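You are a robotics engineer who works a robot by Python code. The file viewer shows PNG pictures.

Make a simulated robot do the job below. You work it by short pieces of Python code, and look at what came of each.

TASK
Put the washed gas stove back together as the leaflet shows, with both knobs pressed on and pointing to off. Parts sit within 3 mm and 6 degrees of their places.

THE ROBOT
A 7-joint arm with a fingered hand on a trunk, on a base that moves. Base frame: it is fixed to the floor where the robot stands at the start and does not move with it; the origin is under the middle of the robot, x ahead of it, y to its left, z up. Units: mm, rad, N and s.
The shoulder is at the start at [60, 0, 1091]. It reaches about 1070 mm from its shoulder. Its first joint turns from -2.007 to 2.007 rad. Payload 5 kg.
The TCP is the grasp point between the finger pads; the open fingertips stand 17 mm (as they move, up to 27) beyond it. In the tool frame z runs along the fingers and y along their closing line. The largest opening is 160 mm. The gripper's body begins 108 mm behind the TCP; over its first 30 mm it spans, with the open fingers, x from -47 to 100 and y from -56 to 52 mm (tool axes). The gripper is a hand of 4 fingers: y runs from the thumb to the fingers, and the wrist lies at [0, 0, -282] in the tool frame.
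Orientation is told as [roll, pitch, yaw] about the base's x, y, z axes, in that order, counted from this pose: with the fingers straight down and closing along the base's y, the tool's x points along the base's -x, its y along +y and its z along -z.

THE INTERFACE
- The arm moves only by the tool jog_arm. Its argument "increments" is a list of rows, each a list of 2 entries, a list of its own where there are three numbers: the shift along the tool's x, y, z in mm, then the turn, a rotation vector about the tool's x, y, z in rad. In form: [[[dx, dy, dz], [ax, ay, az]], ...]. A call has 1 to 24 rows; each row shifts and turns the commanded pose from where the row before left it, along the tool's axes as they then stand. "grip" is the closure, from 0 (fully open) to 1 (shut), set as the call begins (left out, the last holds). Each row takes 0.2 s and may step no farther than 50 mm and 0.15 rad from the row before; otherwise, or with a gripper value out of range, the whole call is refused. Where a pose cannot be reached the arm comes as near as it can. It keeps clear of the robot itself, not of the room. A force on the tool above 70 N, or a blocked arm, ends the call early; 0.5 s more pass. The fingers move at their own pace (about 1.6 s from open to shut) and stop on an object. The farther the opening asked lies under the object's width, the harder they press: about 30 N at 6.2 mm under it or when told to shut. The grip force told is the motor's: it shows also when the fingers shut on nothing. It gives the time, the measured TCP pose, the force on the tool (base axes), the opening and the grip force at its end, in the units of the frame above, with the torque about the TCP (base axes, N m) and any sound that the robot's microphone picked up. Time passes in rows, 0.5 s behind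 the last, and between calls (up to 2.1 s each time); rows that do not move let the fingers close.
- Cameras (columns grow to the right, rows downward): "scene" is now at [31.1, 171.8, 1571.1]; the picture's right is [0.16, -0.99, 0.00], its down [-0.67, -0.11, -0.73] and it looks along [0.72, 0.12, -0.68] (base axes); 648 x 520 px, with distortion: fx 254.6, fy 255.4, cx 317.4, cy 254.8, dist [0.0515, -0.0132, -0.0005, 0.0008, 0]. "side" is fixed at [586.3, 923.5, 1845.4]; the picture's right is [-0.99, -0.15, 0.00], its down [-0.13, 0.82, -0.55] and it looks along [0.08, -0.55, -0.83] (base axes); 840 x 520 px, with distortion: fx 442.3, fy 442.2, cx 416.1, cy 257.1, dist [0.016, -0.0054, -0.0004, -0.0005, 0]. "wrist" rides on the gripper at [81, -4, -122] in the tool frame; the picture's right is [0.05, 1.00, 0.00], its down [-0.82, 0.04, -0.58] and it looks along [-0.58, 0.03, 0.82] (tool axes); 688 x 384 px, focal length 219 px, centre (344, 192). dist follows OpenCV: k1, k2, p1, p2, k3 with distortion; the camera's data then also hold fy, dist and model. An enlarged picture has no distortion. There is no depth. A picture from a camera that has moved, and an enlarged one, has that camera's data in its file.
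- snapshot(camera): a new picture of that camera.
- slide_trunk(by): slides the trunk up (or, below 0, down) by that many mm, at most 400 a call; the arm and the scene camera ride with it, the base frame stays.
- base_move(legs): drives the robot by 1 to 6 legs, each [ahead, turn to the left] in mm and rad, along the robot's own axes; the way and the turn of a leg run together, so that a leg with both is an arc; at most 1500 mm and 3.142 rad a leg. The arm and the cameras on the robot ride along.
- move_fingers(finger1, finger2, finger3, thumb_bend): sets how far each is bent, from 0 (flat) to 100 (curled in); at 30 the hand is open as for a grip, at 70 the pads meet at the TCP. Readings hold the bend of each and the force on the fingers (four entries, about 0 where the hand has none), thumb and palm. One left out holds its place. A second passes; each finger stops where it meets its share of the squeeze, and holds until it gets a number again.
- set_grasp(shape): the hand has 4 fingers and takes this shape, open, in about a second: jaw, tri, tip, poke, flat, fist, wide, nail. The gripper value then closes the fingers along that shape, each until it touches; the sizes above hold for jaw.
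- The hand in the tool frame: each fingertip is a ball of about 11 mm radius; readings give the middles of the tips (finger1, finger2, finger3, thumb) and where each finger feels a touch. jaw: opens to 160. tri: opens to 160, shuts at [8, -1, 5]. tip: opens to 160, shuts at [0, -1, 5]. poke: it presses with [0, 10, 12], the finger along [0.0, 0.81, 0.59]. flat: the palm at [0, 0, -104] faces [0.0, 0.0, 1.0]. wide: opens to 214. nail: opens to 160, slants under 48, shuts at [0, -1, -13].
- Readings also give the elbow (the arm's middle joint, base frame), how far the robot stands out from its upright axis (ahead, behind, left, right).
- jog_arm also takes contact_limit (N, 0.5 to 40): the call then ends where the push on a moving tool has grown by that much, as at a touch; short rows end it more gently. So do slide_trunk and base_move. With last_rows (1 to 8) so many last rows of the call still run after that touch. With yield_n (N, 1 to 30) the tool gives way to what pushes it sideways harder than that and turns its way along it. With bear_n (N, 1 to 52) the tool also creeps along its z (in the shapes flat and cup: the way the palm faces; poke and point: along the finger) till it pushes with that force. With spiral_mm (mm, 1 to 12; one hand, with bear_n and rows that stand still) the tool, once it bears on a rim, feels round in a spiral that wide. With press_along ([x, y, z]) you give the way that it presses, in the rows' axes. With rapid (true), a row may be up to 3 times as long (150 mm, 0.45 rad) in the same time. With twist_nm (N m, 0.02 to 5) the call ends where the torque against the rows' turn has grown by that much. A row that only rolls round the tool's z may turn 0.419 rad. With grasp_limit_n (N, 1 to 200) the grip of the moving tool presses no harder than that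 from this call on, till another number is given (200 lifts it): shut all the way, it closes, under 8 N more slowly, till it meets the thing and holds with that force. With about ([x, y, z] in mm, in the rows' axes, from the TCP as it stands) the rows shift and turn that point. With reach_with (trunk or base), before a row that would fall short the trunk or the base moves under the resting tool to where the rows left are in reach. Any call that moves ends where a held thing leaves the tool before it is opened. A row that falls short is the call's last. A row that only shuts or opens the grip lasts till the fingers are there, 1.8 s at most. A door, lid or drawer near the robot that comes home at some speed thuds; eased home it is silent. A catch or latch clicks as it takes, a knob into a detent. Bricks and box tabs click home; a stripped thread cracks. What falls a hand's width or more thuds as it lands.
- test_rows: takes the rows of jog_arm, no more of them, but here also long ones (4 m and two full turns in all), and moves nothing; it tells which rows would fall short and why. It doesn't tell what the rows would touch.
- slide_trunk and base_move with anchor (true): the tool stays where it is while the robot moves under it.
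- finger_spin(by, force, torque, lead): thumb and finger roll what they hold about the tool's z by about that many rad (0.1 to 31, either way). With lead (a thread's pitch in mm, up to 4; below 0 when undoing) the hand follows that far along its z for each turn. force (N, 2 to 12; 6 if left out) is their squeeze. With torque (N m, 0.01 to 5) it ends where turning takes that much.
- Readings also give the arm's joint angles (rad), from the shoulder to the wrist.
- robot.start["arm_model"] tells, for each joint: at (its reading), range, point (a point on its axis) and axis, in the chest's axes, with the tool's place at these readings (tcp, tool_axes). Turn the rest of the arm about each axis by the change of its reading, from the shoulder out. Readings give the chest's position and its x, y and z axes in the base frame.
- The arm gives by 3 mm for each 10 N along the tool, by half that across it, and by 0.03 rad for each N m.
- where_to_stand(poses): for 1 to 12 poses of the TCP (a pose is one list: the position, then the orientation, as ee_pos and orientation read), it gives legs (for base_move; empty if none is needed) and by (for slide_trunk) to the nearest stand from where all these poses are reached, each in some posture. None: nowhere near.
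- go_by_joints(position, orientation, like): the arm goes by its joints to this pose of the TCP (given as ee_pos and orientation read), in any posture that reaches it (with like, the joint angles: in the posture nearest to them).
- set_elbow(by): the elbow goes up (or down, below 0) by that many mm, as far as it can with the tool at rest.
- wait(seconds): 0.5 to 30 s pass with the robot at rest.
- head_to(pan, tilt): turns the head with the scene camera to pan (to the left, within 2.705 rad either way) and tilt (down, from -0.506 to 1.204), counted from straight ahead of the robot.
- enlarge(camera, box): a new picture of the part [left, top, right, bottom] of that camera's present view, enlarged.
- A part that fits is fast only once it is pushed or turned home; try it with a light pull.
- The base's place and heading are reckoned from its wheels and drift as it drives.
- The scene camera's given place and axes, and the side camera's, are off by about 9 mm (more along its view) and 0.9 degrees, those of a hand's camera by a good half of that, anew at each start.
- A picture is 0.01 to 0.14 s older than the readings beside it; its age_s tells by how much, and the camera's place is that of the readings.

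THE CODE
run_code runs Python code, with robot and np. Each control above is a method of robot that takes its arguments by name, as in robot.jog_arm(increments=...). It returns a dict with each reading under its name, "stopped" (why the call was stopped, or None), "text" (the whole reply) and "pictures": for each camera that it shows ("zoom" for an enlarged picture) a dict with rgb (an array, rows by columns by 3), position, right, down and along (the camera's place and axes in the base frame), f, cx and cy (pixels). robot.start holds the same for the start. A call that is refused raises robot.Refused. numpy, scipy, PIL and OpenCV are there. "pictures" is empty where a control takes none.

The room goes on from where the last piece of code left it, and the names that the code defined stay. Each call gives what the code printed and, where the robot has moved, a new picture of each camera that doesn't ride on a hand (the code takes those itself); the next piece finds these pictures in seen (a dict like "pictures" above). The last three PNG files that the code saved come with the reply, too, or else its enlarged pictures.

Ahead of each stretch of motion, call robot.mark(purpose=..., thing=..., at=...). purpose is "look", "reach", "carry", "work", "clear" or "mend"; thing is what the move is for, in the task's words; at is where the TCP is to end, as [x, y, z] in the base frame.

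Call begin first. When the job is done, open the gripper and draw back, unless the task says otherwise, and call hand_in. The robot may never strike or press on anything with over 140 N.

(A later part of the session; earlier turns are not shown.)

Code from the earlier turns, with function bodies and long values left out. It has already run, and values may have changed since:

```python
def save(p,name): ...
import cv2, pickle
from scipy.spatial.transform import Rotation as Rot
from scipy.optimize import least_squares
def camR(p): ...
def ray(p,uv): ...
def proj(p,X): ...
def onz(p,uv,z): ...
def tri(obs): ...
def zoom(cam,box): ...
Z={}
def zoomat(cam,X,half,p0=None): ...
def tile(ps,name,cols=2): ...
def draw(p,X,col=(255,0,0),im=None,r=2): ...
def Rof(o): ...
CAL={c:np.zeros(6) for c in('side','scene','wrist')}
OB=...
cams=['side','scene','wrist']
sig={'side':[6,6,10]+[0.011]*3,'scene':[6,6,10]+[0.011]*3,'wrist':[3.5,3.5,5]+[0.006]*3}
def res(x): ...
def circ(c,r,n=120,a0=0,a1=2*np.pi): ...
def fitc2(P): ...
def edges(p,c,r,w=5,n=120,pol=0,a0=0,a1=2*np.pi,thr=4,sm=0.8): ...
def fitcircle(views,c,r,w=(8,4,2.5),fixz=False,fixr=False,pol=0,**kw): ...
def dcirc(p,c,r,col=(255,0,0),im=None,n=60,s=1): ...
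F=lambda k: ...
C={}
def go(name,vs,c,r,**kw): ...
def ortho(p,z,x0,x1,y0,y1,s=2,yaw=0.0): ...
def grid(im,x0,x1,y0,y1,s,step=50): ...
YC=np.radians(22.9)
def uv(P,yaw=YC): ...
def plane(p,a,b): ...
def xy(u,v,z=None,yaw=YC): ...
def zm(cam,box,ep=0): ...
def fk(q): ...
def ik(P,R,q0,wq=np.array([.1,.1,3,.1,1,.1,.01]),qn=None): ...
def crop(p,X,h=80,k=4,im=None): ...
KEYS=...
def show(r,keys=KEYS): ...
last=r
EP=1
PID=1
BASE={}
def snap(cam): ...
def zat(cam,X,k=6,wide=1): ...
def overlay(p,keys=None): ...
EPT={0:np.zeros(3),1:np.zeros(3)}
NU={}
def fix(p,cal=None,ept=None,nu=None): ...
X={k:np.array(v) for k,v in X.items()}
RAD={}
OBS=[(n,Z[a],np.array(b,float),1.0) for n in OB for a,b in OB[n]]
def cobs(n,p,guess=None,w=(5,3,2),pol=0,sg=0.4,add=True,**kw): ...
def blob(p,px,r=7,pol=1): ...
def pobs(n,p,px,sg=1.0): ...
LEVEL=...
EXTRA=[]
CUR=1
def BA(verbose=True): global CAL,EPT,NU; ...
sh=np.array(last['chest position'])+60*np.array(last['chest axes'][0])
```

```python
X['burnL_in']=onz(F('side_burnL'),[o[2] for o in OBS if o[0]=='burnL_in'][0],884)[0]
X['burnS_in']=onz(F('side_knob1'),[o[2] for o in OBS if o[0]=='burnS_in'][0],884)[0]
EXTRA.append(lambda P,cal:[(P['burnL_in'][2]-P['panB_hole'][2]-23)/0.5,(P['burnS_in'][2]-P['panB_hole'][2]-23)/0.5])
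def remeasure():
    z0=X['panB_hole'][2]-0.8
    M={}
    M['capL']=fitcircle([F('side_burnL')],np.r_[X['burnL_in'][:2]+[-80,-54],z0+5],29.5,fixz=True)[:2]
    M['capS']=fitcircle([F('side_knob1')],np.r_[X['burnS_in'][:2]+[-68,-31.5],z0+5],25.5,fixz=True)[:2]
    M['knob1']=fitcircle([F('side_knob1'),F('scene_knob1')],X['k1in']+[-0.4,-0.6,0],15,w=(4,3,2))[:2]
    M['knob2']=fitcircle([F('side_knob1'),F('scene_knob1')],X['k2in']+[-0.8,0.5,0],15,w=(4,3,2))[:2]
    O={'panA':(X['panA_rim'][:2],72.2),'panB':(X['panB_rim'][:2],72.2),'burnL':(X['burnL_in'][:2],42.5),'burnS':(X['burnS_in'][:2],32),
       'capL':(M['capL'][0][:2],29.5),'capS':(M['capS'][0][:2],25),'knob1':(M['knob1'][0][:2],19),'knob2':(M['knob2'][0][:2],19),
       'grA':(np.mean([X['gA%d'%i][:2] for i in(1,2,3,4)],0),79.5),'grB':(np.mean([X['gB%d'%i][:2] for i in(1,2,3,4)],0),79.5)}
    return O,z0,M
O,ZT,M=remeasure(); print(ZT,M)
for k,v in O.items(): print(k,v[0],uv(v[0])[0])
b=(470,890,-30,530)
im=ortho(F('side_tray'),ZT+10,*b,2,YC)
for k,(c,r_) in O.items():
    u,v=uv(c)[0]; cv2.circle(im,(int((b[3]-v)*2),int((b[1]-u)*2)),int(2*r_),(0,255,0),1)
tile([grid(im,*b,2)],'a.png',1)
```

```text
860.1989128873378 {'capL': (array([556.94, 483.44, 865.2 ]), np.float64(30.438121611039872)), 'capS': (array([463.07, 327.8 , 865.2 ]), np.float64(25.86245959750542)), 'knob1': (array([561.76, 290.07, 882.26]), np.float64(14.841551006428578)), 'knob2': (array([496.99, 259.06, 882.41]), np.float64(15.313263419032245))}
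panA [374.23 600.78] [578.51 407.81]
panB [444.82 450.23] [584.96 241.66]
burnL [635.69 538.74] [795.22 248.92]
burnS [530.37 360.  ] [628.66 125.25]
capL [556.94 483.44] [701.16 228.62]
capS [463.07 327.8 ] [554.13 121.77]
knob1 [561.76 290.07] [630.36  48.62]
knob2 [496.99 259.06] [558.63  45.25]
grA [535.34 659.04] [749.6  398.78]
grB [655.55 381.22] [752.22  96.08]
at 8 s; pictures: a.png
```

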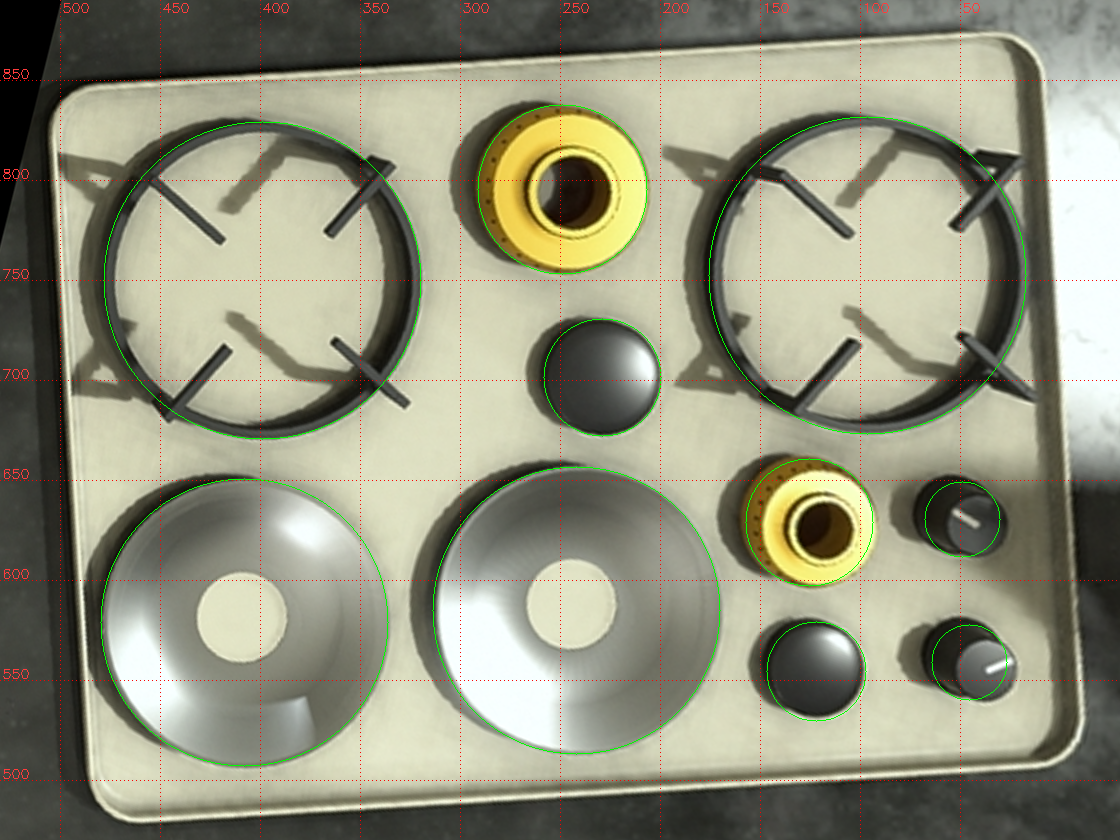

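```python
WALLS=[((825,501.5),(500,483)),((481.5,460),(510,10)),((530,-9),(850,11.5)),((871,30),(844.5,480))]
WREF=O['panB'][0].copy()
def clear2(P,gone=(),rb=11):
    out=[]
    for p in np.atleast_2d(P):
        d={k:np.linalg.norm(p[:2]-c)-r_-rb for k,(c,r_) in O.items() if k not in gone}
        q=uv(p[:2]-WSH)[0]
        for i,(a,b_) in enumerate(WALLS):
            a=np.array(a);t=np.array(b_)-a;t/=np.linalg.norm(t); d['wall%d'%i]=t[0]*(q-a)[1]-t[1]*(q-a)[0]-rb-1
        k=min(d,key=d.get); out.append((k,round(float(d[k]),1)))
    return out
WSH=np.zeros(2)
def tipsxy(c,yaw,T):
    return np.array(c)[:2]+(np.c_[np.array(T,float),np.zeros(len(T))]@Rof([0,0,yaw]).T)[:,:2]
TJ=[[30,91],[0,91],[-30,91],[0,-92]]
for ph in range(35,70,5): print('panB',ph,clear2(tipsxy(O['panB'][0],np.radians(ph-90)+YC,TJ),['panB']))
for ph in range(-60,-25,5): print('panA',ph,clear2(tipsxy(O['panA'][0],np.radians(ph-90)+YC,[[30,82],[0,87],[-30,82],[0,-87]]),['panB','panA']))

def dense(wps,rad):
    W=[np.array(w,float) for w in wps]; out=[W[0]]
    for i in range(1,len(W)):
        if i<len(W)-1:
            l0=np.linalg.norm((W[i]-W[i-1])[:3]); l1=np.linalg.norm((W[i+1]-W[i])[:3]); rr=rad[i-1] if hasattr(rad,'__len__') else rad
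            a=W[i]+(W[i-1]-W[i])*min(rr/max(l0,1e-6),0.5 if i>1 else 0.8); b=W[i]+(W[i+1]-W[i])*min(rr/max(l1,1e-6),0.5 if i<len(W)-2 else 0.8)
            out+=list(np.linspace(out[-1],a,30)[1:]); t=np.linspace(0,1,30)[1:,None]
            out+=list((1-t)**2*a+2*t*(1-t)*W[i]+t*t*b)
        else: out+=list(np.linspace(out[-1],W[i],30)[1:])
    return np.array(out)
def Rw(w):  # waypoint = x,y,z,yaw[,lean about base x, lean about base y]
    R=Rof([0,0,w[3]])
    return R if len(w)<6 else Rot.from_rotvec([w[4],w[5],0]).as_matrix()@R
YAW=float(last['orientation'][2])
def here(r=None):
    r=r or last; R=Rof(r['orientation']); y=r['orientation'][2]; y+=2*np.pi*round((YAW-y)/(2*np.pi))
    l=Rot.from_matrix(R@Rof([0,0,y]).T).as_rotvec()
    return np.r_[r['ee_pos'],y,l[:2]]
def plan(wps,v=45,rad=60,w=0.135,ease=(2,2),start=None):
    s0=here() if start is None else start
    D=dense([s0]+[np.r_[p,np.zeros(6-len(p))] for p in wps],rad)
    d=np.diff(D,axis=0); c=np.maximum(np.linalg.norm(d[:,:3],axis=1)/v,np.linalg.norm(d[:,3:],axis=1)/w)+1e-9
    S=np.r_[0,np.cumsum(c)]; n=1
    while True:
        k=np.arange(n); sp=np.minimum(1,np.minimum((k+1)/(ease[0]+1),(n-k)/(ease[1]+1)))
        if sp.sum()>=S[-1]: break
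        n+=1
    t=np.cumsum(sp)/sp.sum()*S[-1]
    Q=np.array([np.interp(t,S,D[:,j]) for j in range(6)]).T
    return np.vstack([s0,Q])
def rows(Q):
    out=[]
    for a,b in zip(Q[:-1],Q[1:]):
        Ra,Rb=Rw(a),Rw(b)
        out.append([(Ra.T@(b[:3]-a[:3])).round(3).tolist(),Rot.from_matrix(Ra.T@Rb).as_rotvec().round(5).tolist()])
    return out
def leafclear(Q,rh=112):
    a,b,c,d=[X[k] for k in('lTL','lTR','lBR','lBL')]
    s,t=np.meshgrid(np.linspace(0,1,40),np.linspace(0,1,30)); s=s.ravel()[:,None];t=t.ravel()[:,None]
    Lf=(1-t)*((1-s)*a+s*b)+t*((1-s)*d+s*c); m=[]
    for q in Q:
        l=(Lf-q[:3])@Rw(q); rr=np.hypot(l[:,0],l[:,1]); z=l[:,2]
        d1=np.hypot(np.maximum(rr-rh,0),np.maximum(np.maximum(z-30,-170-z),0)); d2=np.hypot(np.maximum(rr-70,0),np.maximum(z+170,0))
        m.append(min(d1.min(),d2.min()))
    return round(float(min(m)),1)
LOG=[]
def run(Q,hold=0,quiet=False,**kw):
    global last,YAW,PID
    R=rows(Q)+[[[0,0,0],[0,0,0]]]*hold
    n=int(np.ceil(len(R)/24)); m=int(np.ceil(len(R)/n))
    for i in range(0,len(R),m):
        last=robot.jog_arm(increments=R[i:i+m],**kw); LOG.append({k:v for k,v in last.items() if k!='pictures'})
        YAW=Q[min(i+m,len(Q)-1)][3]; PID+=1
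        if last['stopped']: print('STOPPED',last['stopped']); break
    if not quiet: show(last); print('err',(here()-Q[-1])[:3],((here()-Q[-1])[3:]*1000).round(1),'mrad')
    return last
def test(Q):
    R=rows(Q) if len(Q)<=25 else rows(Q[np.unique(np.r_[np.linspace(0,len(Q)-1,24).round().astype(int)])])
    print(len(Q)-1,'rows; leaflet clearance',leafclear(Q),'|',robot.test_rows(increments=R)['text'].split('\n')[0])
yB=np.radians(50-90)+YC
Q=plan([[470,330,1270,yB+0.1],[*O['panB'][0],1000,yB]],rad=200); test(Q)
```

```text
panB 35 [('panA', 26.6), ('capL', 36.9), ('capL', 6.9), ('wall1', -1.1)]
panB 40 [('panA', 18.8), ('capL', 44.8), ('capL', 15.1), ('wall1', 3.4)]
panB 45 [('panA', 11.4), ('panA', 40.8), ('capL', 23.5), ('wall1', 8.4)]
panB 50 [('panA', 4.6), ('panA', 33.1), ('capL', 31.8), ('wall1', 14.0)]
panB 55 [('panA', -1.4), ('panA', 25.6), ('capL', 40.2), ('capS', 13.6)]
panB 60 [('panA', -6.3), ('panA', 18.4), ('grA', 41.4), ('capS', 7.0)]
panB 65 [('panA', -10.0), ('panA', 11.8), ('panA', 37.1), ('capS', 1.4)]
panA -60 [('grA', 23.7), ('grA', 53.3), ('grA', 83.5), ('wall0', -10.2)]
panA -55 [('grA', 17.1), ('grA', 45.7), ('grA', 76.1), ('wall0', -6.5)]
panA -50 [('grA', 10.9), ('grA', 38.3), ('grA', 68.6), ('wall0', -2.2)]
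panA -45 [('grA', 5.5), ('grA', 31.0), ('grA', 61.0), ('wall0', 2.6)]
panA -40 [('grA', 0.9), ('grA', 24.0), ('grA', 53.4), ('wall0', 7.9)]
panA -35 [('grA', -2.8), ('grA', 17.4), ('grA', 45.8), ('wall1', 13.6)]
panA -30 [('grA', -5.2), ('grA', 11.3), ('grA', 38.3), ('wall1', 9.1)]
20 rows; leaflet clearance 117.2 | every row is in reach
at 8 s; pictures: scene, side
```

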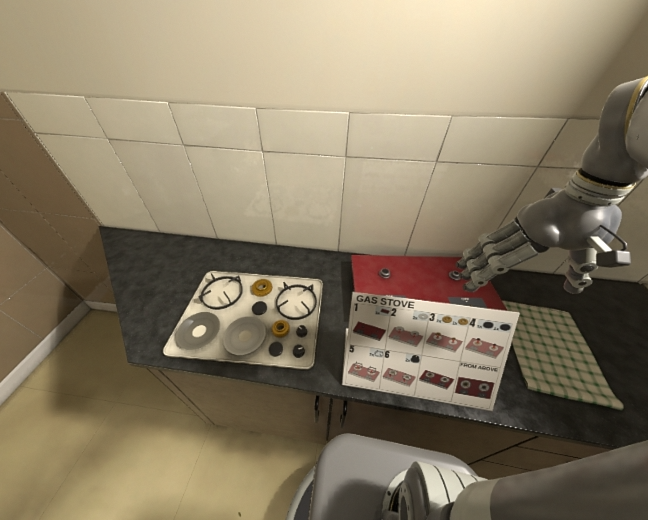

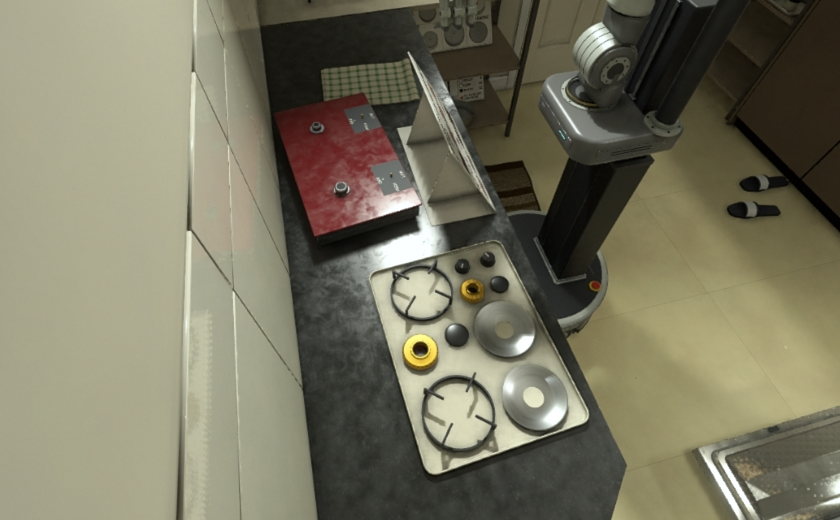

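```python
yB=np.radians(46-90)+YC
robot.mark(purpose='reach',thing='drip pan',at=[445,450,878])
Q=plan([[460,420,1240,yB],[*O['panB'][0],940,yB]],rad=220); test(Q)
run(Q)
snap('wrist')
Z['w2_panB']=zat('wrist',X['panB_hole'],2); Z['w2_panBh']=zat('wrist',X['panB_hole'],5)
def tipsw(r=None):
    r=r or last; return np.array(r['ee_pos'])+np.array(r['fingertips'])@Rof(r['orientation']).T
def ov(p,keys=None,tips=False):
    q=fix(p); im=q['rgb'].copy()
    for k in (keys or RAD): im=dcirc(q,X[k],RAD[k],im=im,n=30)
    if tips: im=draw(q,tipsw(),(0,255,0),im,3)
    return im
tile([ov(BASE['wrist'],tips=True),ov(Z['w2_panB']),ov(Z['w2_panBh'])],'a.png')
```

```text
22 rows; leaflet clearance 111.9 | every row is in reach
{'clock': 13.1, 'stopped': None, 'ee_pos': [444.8, 448.8, 938.8], 'orientation': [-0.004, 0.0, -0.366], 'ft_force': [-0.6, -0.4, -0.5], 'wrist_torque': [0.03, 0.04, 0.0], 'gripper_width': 160.1, 'grip_force': 0.0, 'bend': [30.0, 30.0, 30.0, 30.0], 'finger forces': [0.1, 0.0, 0.0, 0.0, 0.0, 0.1], 'fingertips': [[30.0, 90.0, 4.8], [0.3, 89.9, 6.7], [-30.2, 90.0, 6.2], [-0.2, -92.5, 3.8]], 'joint angles': [-0.716, 0.81, 0.288, 1.527, -0.541, 0.99, 0.035], 'elbow': [414.7, 131.4, 1452.3], 'robot x, y, heading': [229.5, -170.4, 0.399], 'chest position': [233.1, -171.6, 1213.2]}
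err [-0.02 -1.43 -1.2 ] [ 2.3 -3.7  1.4] mrad
at 13 s; pictures: scene, side, a.png
```

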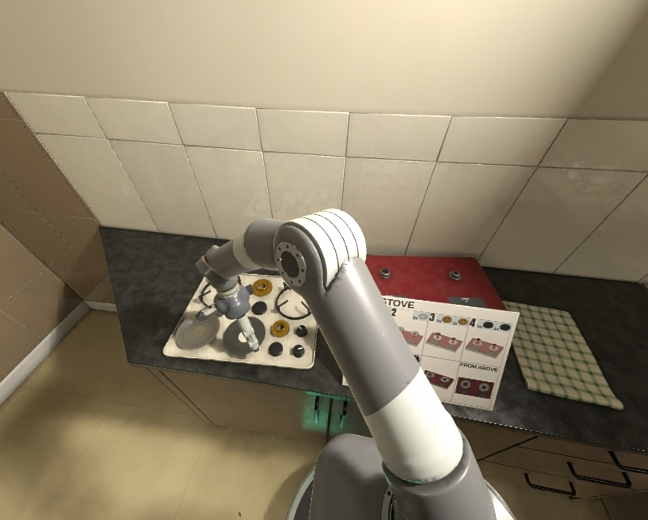

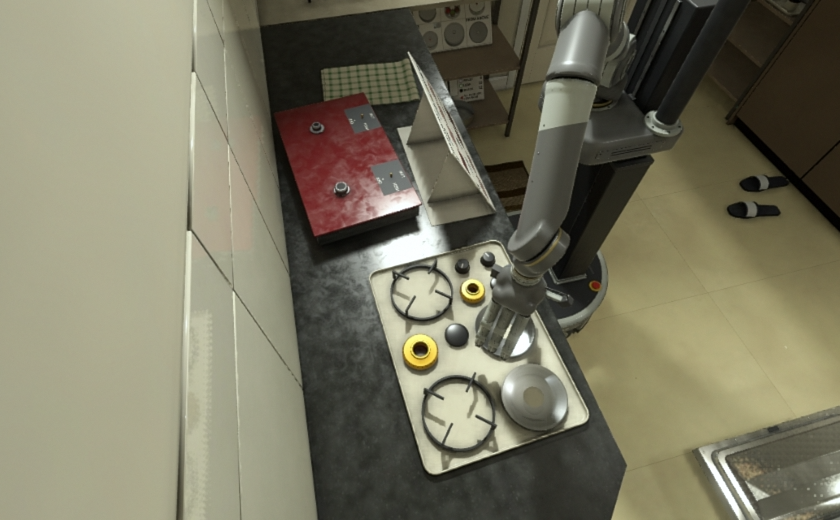

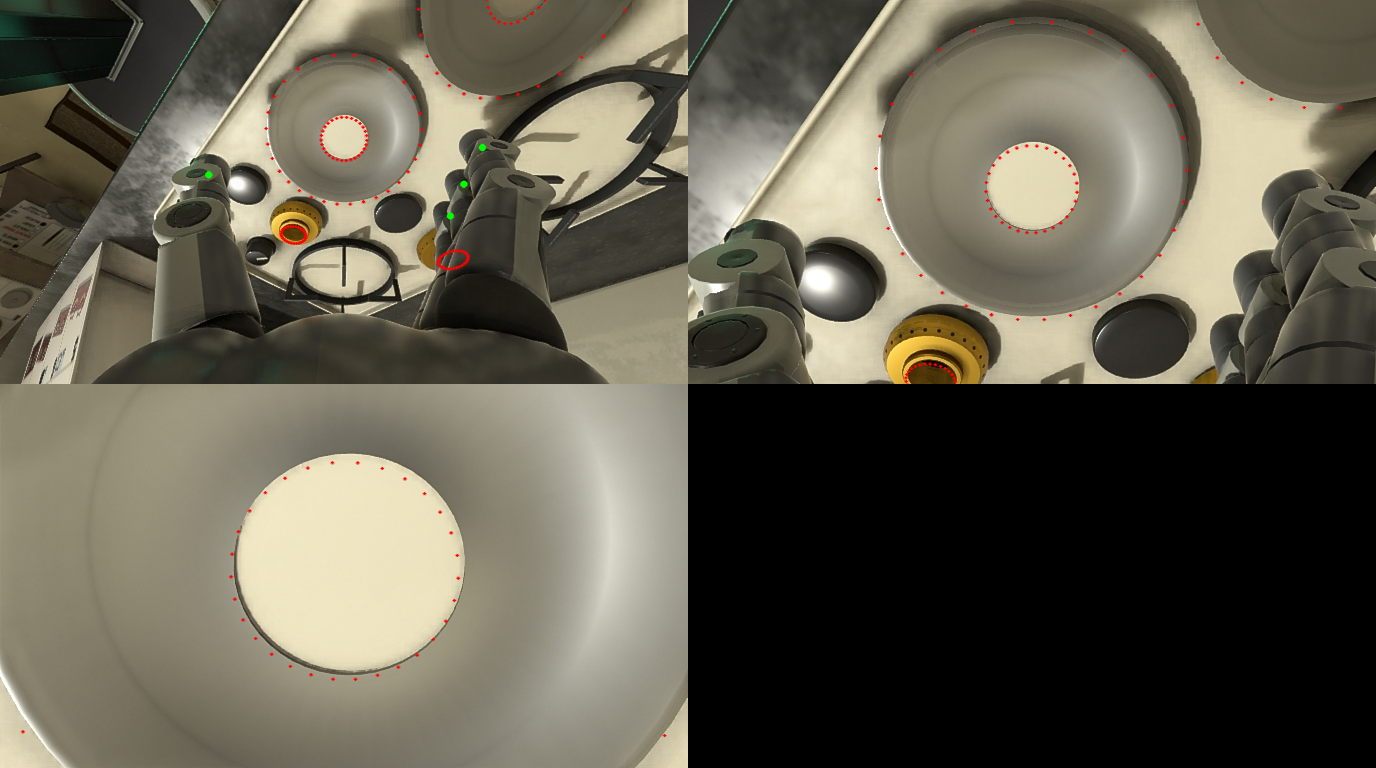

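```python
cobs('panB_hole',Z['w2_panBh'],(350,179),w=(6,3,2),sg=0.7,pol=-1)
cobs('panB_rim',Z['w2_panB'],proj(F('w2_panB'),X['panB_rim'])[0]+[2,-4],w=(4,3,2),sg=0.5)
Z['w2_gr']=zat('wrist',X['burnS_in']+[40,-20,0],3); Z['w2_grA']=zat('wrist',X['gA2']+[-20,30,0],3)
Z['side2_hand']=zm('side',[440,270,600,370],1)
tile([draw(F('w2_gr'),[X[k] for k in('gB1','gB2','gB3','gB4','k1in')],im=ov(Z['w2_gr'])),draw(F('w2_grA'),[X[k] for k in('gA1','gA2','gA3','gA4')]),draw(F('side2_hand'),tipsw(),(0,255,0))],'a.png')
BA(['panB_hole','panB_rim','seatR_top','seatL_top'])
```

```text
panB_hole  wrist [443.44 452.   861.  ] d=44.52 res 0.10 n=116 off [-1.33  1.71]
panB_rim   wrist [443.23 451.79 871.49] d=142.51 res 0.09 n=117 off [-1.59  1.56]
side [-5.48  1.15  1.75] [ 0.11 -0.18  0.05]
scene [3.6  3.59 7.66] [ 1.02 -0.13 -0.12]
wrist [ 1.49  0.8  -3.87] [ 0.2  -0.19  0.27]
{0: (array([ 0.22, -4.53]), np.float64(0.23))} cost 31.5 246
panB_hole  [444.61 451.71 859.75] sd [2.59 2.45 3.87] [0.2, 0.2, 0.2, 0.2]
panB_rim   [444.59 451.58 870.22] sd [2.58 2.44 3.86] [0.0, 0.4, 0.4, 0.2, 0.3]
seatL_top  [917.37 134.09 942.13] sd [1.77 2.28 3.92] [0.3, 0.3, 0.2, 0.2]
seatR_top  [1053.91  -98.27  942.08] sd [2.1  2.82 3.94] [0.1, 0.2, 0.1, 0.2]
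at 13 s; pictures: a.png
```

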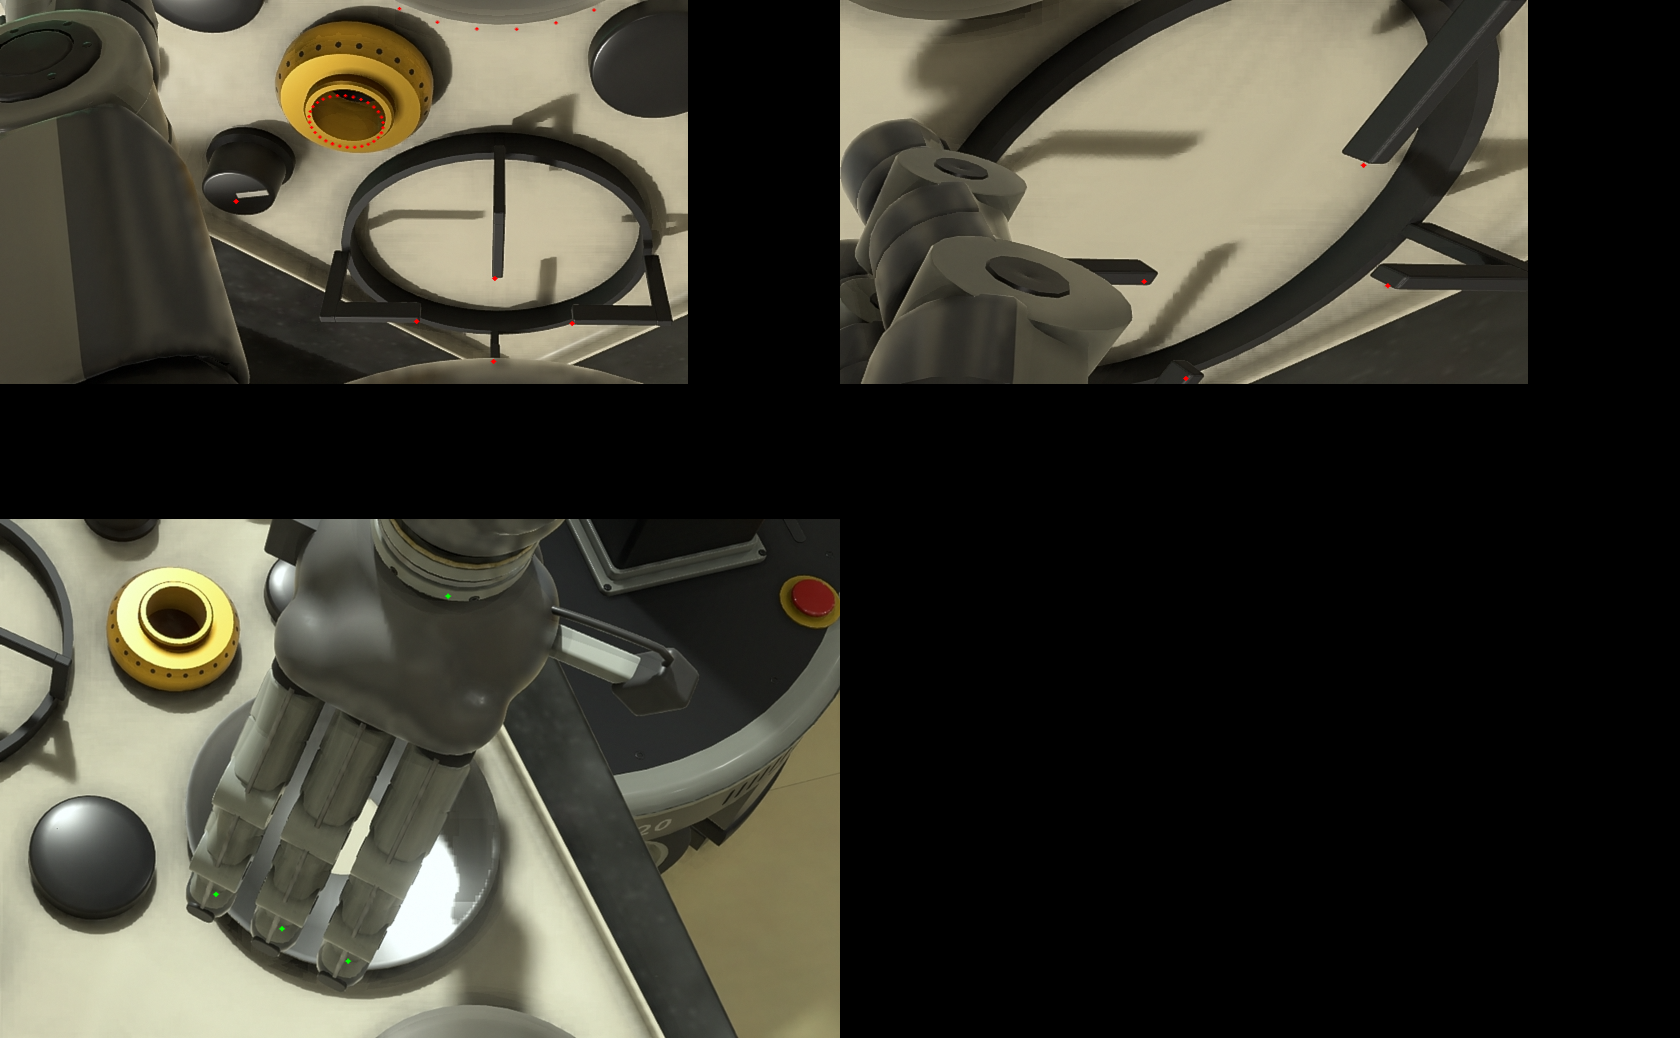

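```python
def W(P,yaw,tx=0.,ty=0.,off=(0,0,0)):
    """pose whose tool point off lies at P; tx, ty: lean about the tool's own x and y"""
    l=Rof([0,0,yaw])@np.array([tx,ty,0.]); w=np.r_[0,0,0,yaw,l[:2]]
    w[:3]=np.array(P,float)-Rw(w)@np.array(off,float); return w
c=X['panB_rim']
Q=plan([W([c[0],c[1],886],yB,-0.024,0,(0,-1,8))],v=25,ease=(1,1)); run(Q,grip=0.04)
print(tipsw())
```

```text
{'clock': 14.0, 'stopped': None, 'ee_pos': [444.8, 452.4, 894.6], 'orientation': [0.019, 0.003, -0.371], 'ft_force': [0.8, -0.2, -0.1], 'wrist_torque': [0.03, 0.01, 0.02], 'gripper_width': 154.0, 'grip_force': 0.0, 'bend': [32.0, 32.0, 32.0, 31.0], 'finger forces': [0.0, 0.1, 0.0, 0.0, 0.1, 0.0], 'fingertips': [[29.7, 86.8, 7.2], [-0.1, 86.2, 6.4], [-29.6, 85.9, 6.8], [0.1, -87.0, 6.3]], 'joint angles': [-0.728, 0.878, 0.271, 1.534, -0.534, 0.874, 0.096], 'elbow': [417.0, 145.8, 1429.7], 'robot x, y, heading': [229.6, -170.4, 0.399], 'chest position': [233.0, -171.6, 1213.2]}
err [-0.08  0.06  0.58] [-2.7 -3.6  4.5] mrad
[[448.62 544.18 889.14]
 [476.17 532.8  889.84]
 [503.56 521.84 889.34]
 [413.19 371.49 886.65]]
at 14 s; pictures: scene, side
```

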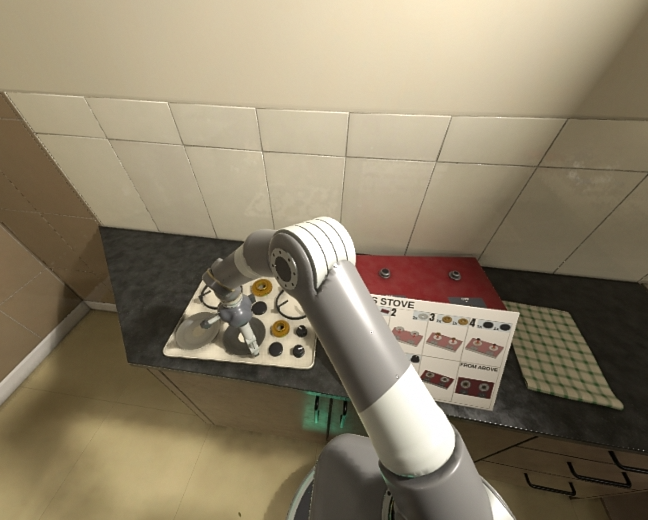

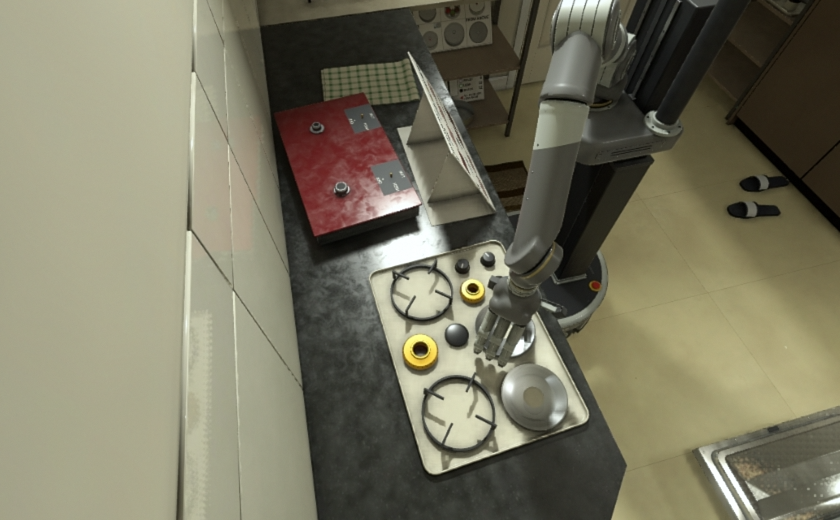

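```python
snap('wrist')
Z['w3_panB']=zat('wrist',X['panB_hole'],1.7); Z['w3_panBh']=zat('wrist',X['panB_hole'],4)
cobs('panB_hole',Z['w3_panBh'],w=(6,3,2),sg=0.7,pol=-1)
cobs('panB_rim',Z['w3_panB'],w=(4,3,2),sg=0.5)
Z['side3_hand']=zm('side',[440,290,580,377],1); snap('scene'); Z['s3_hand']=zat('scene',X['panB_hole'])
def balls(p,T=None,r=11,im=None):
    q=fix(p); im=q['rgb'].copy() if im is None else im
    for t in (tipsw() if T is None else T):
        u,v=proj(q,t)[0]; d=np.linalg.norm(t-q['position']); cv2.circle(im,(int(u),int(v)),int(q['f']*r/((t-q['position'])@q['along'])),(0,255,0),1,cv2.LINE_AA)
    return im
tile([balls(Z['w3_panB'],im=ov(Z['w3_panB'])),balls(Z['side3_hand']),balls(Z['s3_hand'])],'a.png')
```

```text
panB_hole  wrist [444.54 451.84 859.75] d=44.51 res 0.11 n=117 off [-0.07  0.13]
panB_rim   wrist [444.27 451.6  870.22] d=142.85 res 0.08 n=92 off [-0.32  0.01]
at 14 s; pictures: a.png
```

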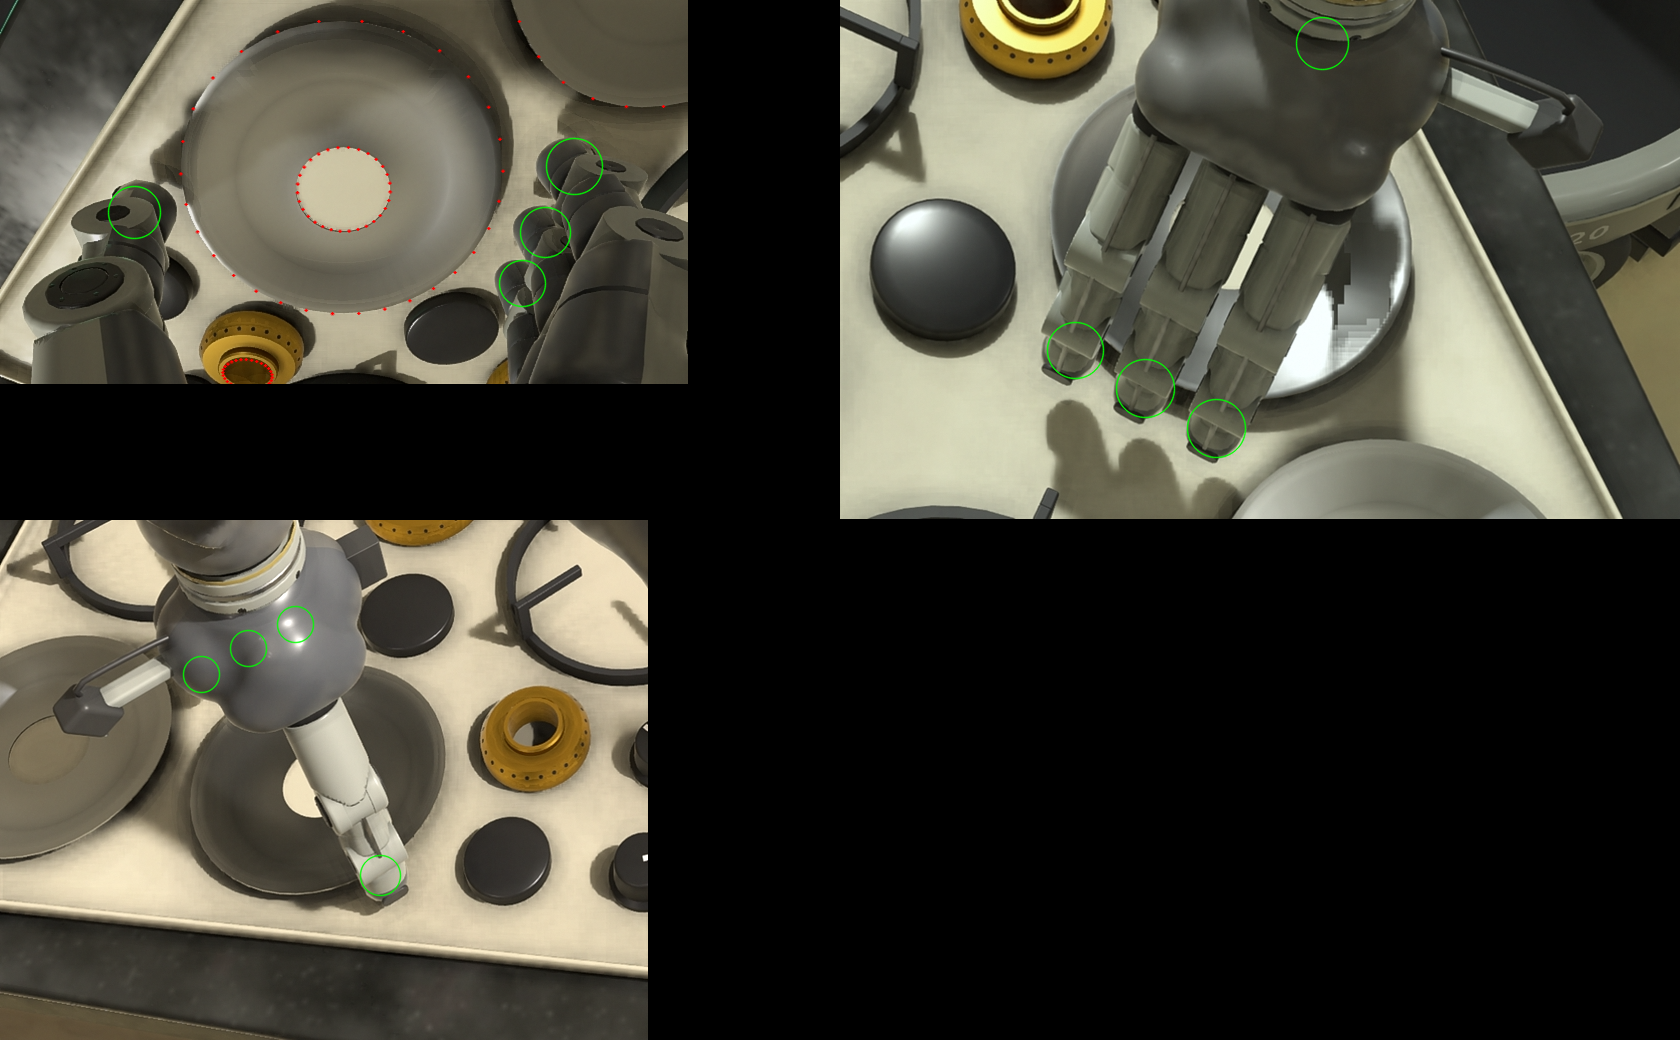

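```python
def descend(target,fast=0.,vf=4.5,vs=1.5,limit=2.5,**kw):
    """straight to target: first `fast` mm at vf per row, the rest at vs per row; ends at a touch"""
    s=here(); L=np.linalg.norm((target-s)[:3]); d=[0.]
    while d[-1]<L-1e-6: d.append(min(L,d[-1]+(vf if d[-1]+vf<=fast+1e-6 else vs)))
    d=np.array(d); Q=s+(target-s)*(d/L)[:,None]
    if fast>0:  # finish turning and centring within the fast part
        f=np.minimum(d/fast,1)[:,None]; k=[0,1,3,4,5]; Q[:,k]=s[k]+(target-s)[k]*f
    return run(Q,contact_limit=limit,**kw)
descend(W([c[0],c[1],864],yB,-0.014,0,(0,-0.5,8)),fast=13.5)
print(last['text']); print(tipsw())
```

```text
STOPPED stopped in row 6: the force on the tool changed by as much as was asked; the commanded pose now lies on the row's line, as far along as the tool got
{'clock': 15.7, 'stopped': "stopped in row 6: the force on the tool changed by as much as was asked; the commanded pose now lies on the row's line, as far along as the tool got", 'ee_pos': [443.6, 453.2, 880.3], 'orientation': [0.011, -0.003, -0.372], 'ft_force': [0.1, -0.1, 1.8], 'wrist_torque': [-0.09, -0.02, 0.0], 'gripper_width': 152.9, 'grip_force': 0.1, 'bend': [32.0, 32.0, 32.0, 32.0], 'finger forces': [0.0, 0.0, 0.1, 0.0, 1.5, 0.0], 'fingertips': [[31.1, 87.3, 5.8], [-0.3, 87.0, 5.9], [-30.2, 87.2, 6.4], [-0.3, -89.9, 3.9]], 'joint angles': [-0.738, 0.908, 0.26, 1.517, -0.539, 0.869, 0.103], 'elbow': [418.3, 153.8, 1422.3], 'robot x, y, heading': [229.6, -170.4, 0.399], 'chest position': [233.0, -171.7, 1213.2]}
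err [-1.13  1.25  8.29] [-3.7 -3.9 -1.8] mrad
clock: 15.7
ee_pos: [443.6, 453.2, 880.3]
orientation: [0.011, -0.003, -0.372]
ft_force: [0.1, -0.1, 1.8]
wrist_torque: [-0.09, -0.02, 0.0]
gripper_width: 152.9
grip_force: 0.1
shape: jaw
bend: [32.0, 32.0, 32.0, 32.0]
finger forces: [0.0, 0.0, 0.1, 0.0, 1.5, 0.0]
fingertips: [[31.1, 87.3, 5.8], [-0.3, 87.0, 5.9], [-30.2, 87.2, 6.4], [-0.3, -89.9, 3.9]]
touch: [-, -, -, [-0.2, -90.4, 14.7]]
joint angles: [-0.738, 0.908, 0.26, 1.517, -0.539, 0.869, 0.103]
elbow: [418.3, 153.8, 1422.3]
joints allow a turn about the tool's z of: [4.189, -3.316]
trunk travel left (down, up): [-823.0, 167.0]
robot x, y, heading: [229.6, -170.4, 0.399]
stands out: [539.0, 302.0, 594.0, 345.0]
chest position: [233.0, -171.7, 1213.2]
chest axes: [[0.9211, 0.3893, 0.0], [-0.3893, 0.9211, -0.0002], [-0.0001, 0.0002, 1.0]]
head pan, tilt: [0.166, 0.749]
stopped in row 6: the force on the tool changed by as much as was asked; the commanded pose now lies on the row's line, as far along as the tool got
[[446.39 545.88 875.37]
 [475.54 534.19 875.36]
 [503.47 523.51 874.95]
 [411.23 369.38 875.41]]
at 16 s; pictures: scene, side
```

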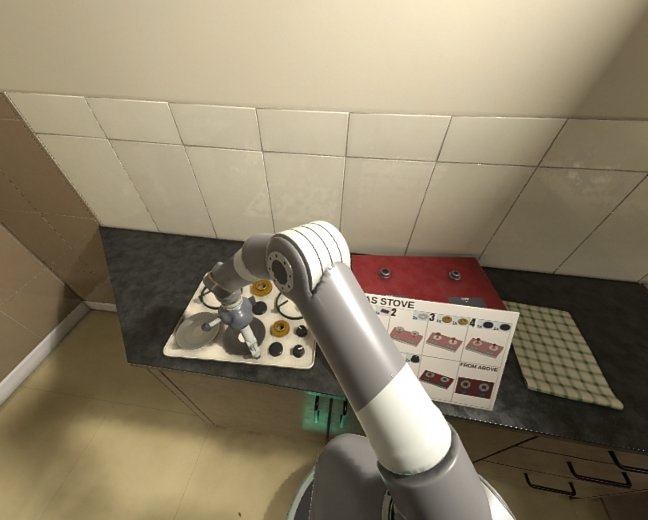

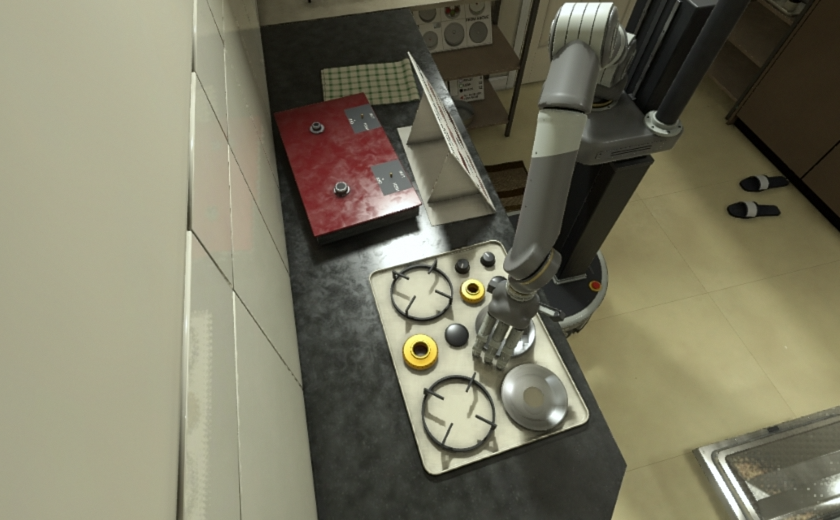

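```python
ZERO=[[0,0,0],[0,0,0]]
def jog(rows_,**kw):
    global last,PID
    last=robot.jog_arm(increments=rows_,**kw); PID+=1; LOG.append({k:v for k,v in last.items() if k!='pictures'})
    show(last,KEYS[:11]+['touch']); 
    ex=[l for l in last['text'].split('\n') if l.split(':')[0] not in last and not l.startswith('joints allow')]
    if ex: print(ex)
    return last
jog([ZERO],grip=1,grasp_limit_n=10)
snap('wrist'); Z['w4']=zat('wrist',X['panB_hole'],1.6)
Z['side4_hand']=zm('side',[440,290,580,377],1)
tile([balls(Z['w4'],im=ov(Z['w4'])),Z['side4_hand']],'a.png'); print(tipsw())
```

```text
{'clock': 17.2, 'stopped': None, 'ee_pos': [444.3, 453.5, 880.5], 'orientation': [0.013, -0.005, -0.373], 'ft_force': [1.1, 0.5, 1.5], 'wrist_torque': [-0.15, 0.08, -0.02], 'gripper_width': 132.5, 'grip_force': 6.6, 'bend': [38.0, 35.0, 40.0, 36.0], 'finger forces': [0.1, 0.1, 1.2, 0.1, 2.4, 0.0], 'fingertips': [[30.0, 74.4, 5.9], [0.6, 80.3, 6.3], [-29.9, 70.8, 6.5], [-1.1, -83.3, 4.4]], 'touch': [None, None, [-25.7, 63.3, 7.6], [0.9, -80.3, 11.3]]}
[[443.52 533.77 875.42]
 [473.06 528.56 875.24]
 [498.   508.6  875.07]
 [415.02 375.58 875.02]]
at 17 s; pictures: scene, side, a.png
```

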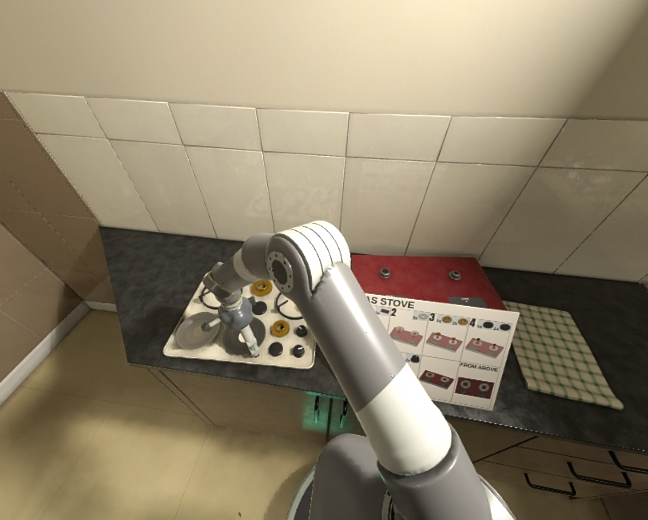

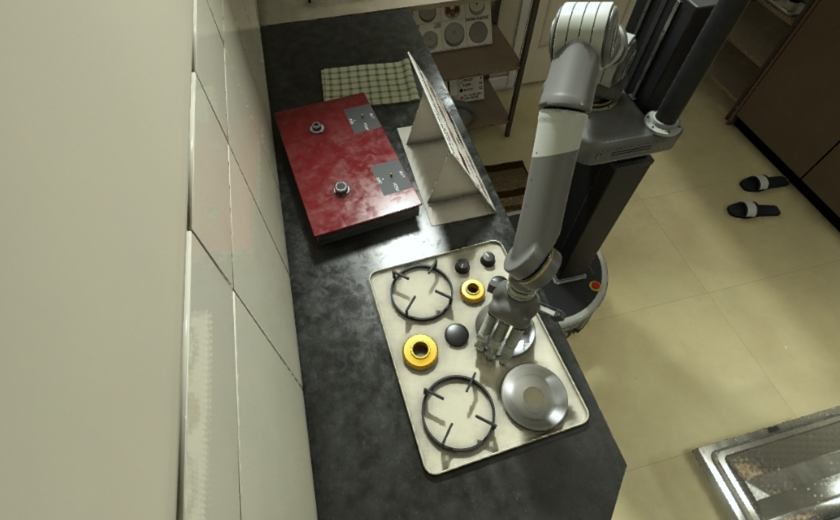

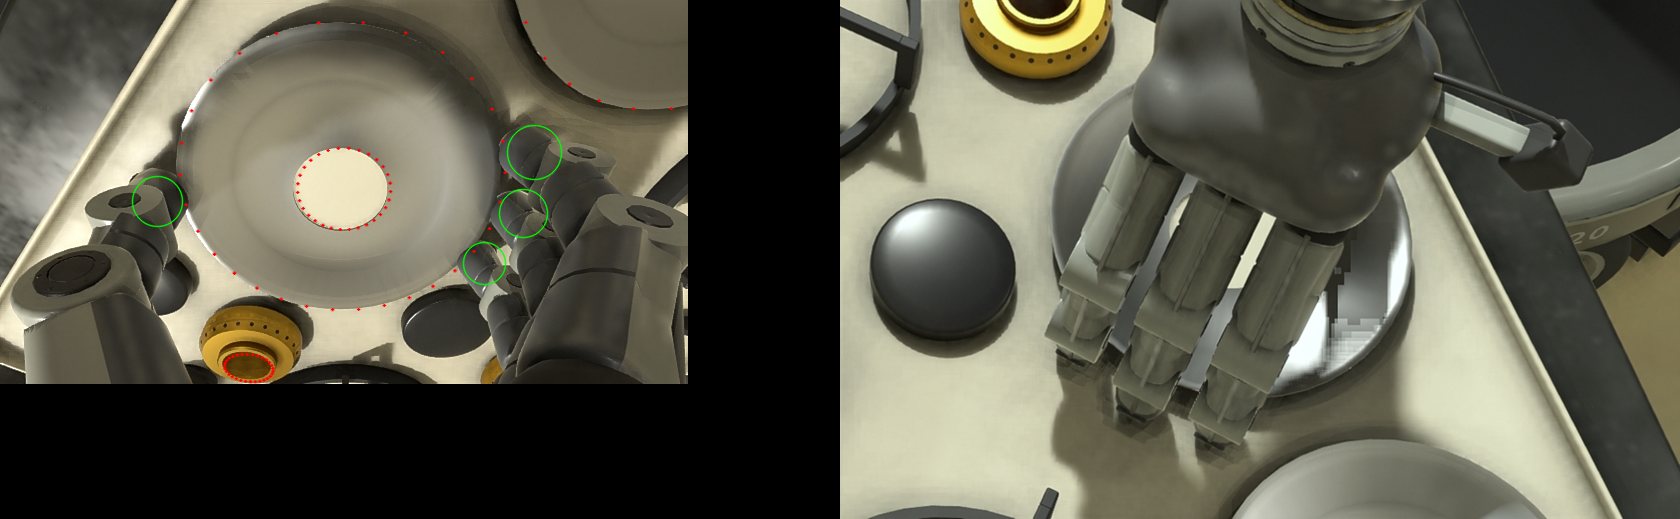

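```python
jog([ZERO,ZERO])
def tool(P,r=None):
    r=r or last; return (np.atleast_2d(P)-np.array(r['ee_pos']))@Rof(r['orientation'])
snap('wrist'); Z['w4']=zat('wrist',X['panB_hole'],1.6); Z['w4h']=zat('wrist',X['panB_hole'],4)
cH,_=cobs('panB_hole',Z['w4h'],w=(8,3,2),pol=-1,add=False); print(tool(cH))
cR,_=cobs('panB_rim',Z['w4'],w=(5,3,2),add=False); print(tool(cR))
```

```text
{'clock': 17.7, 'stopped': None, 'ee_pos': [444.1, 453.2, 881.2], 'orientation': [0.012, -0.003, -0.371], 'ft_force': [-0.8, -0.3, 0.8], 'wrist_torque': [-0.12, 0.06, -0.03], 'gripper_width': 129.4, 'grip_force': 10.8, 'bend': [39.0, 36.0, 40.0, 37.0], 'finger forces': [3.3, 2.4, 3.5, 0.0, 10.4, 0.1], 'fingertips': [[29.6, 73.0, 6.0], [-0.2, 77.7, 6.7], [-29.9, 70.8, 6.5], [-0.3, -81.7, 3.4]], 'touch': [[26.3, 66.3, 7.1], [-0.1, 69.1, 7.0], [-25.5, 65.8, 7.9], [0.1, -72.2, 7.3]]}
panB_hole  wrist [443.85 451.55 859.75] d=44.32 res 0.13 n=116 off [-0.76 -0.16]
[[-0.3  -1.89 21.43]]
panB_rim   wrist [443.54 451.25 870.22] d=142.38 res 0.09 n=78 off [-1.05 -0.33]
[[-0.15 -2.15 10.95]]
at 18 s; pictures: scene, side, 116_zoom.png, 117_zoom.png
```

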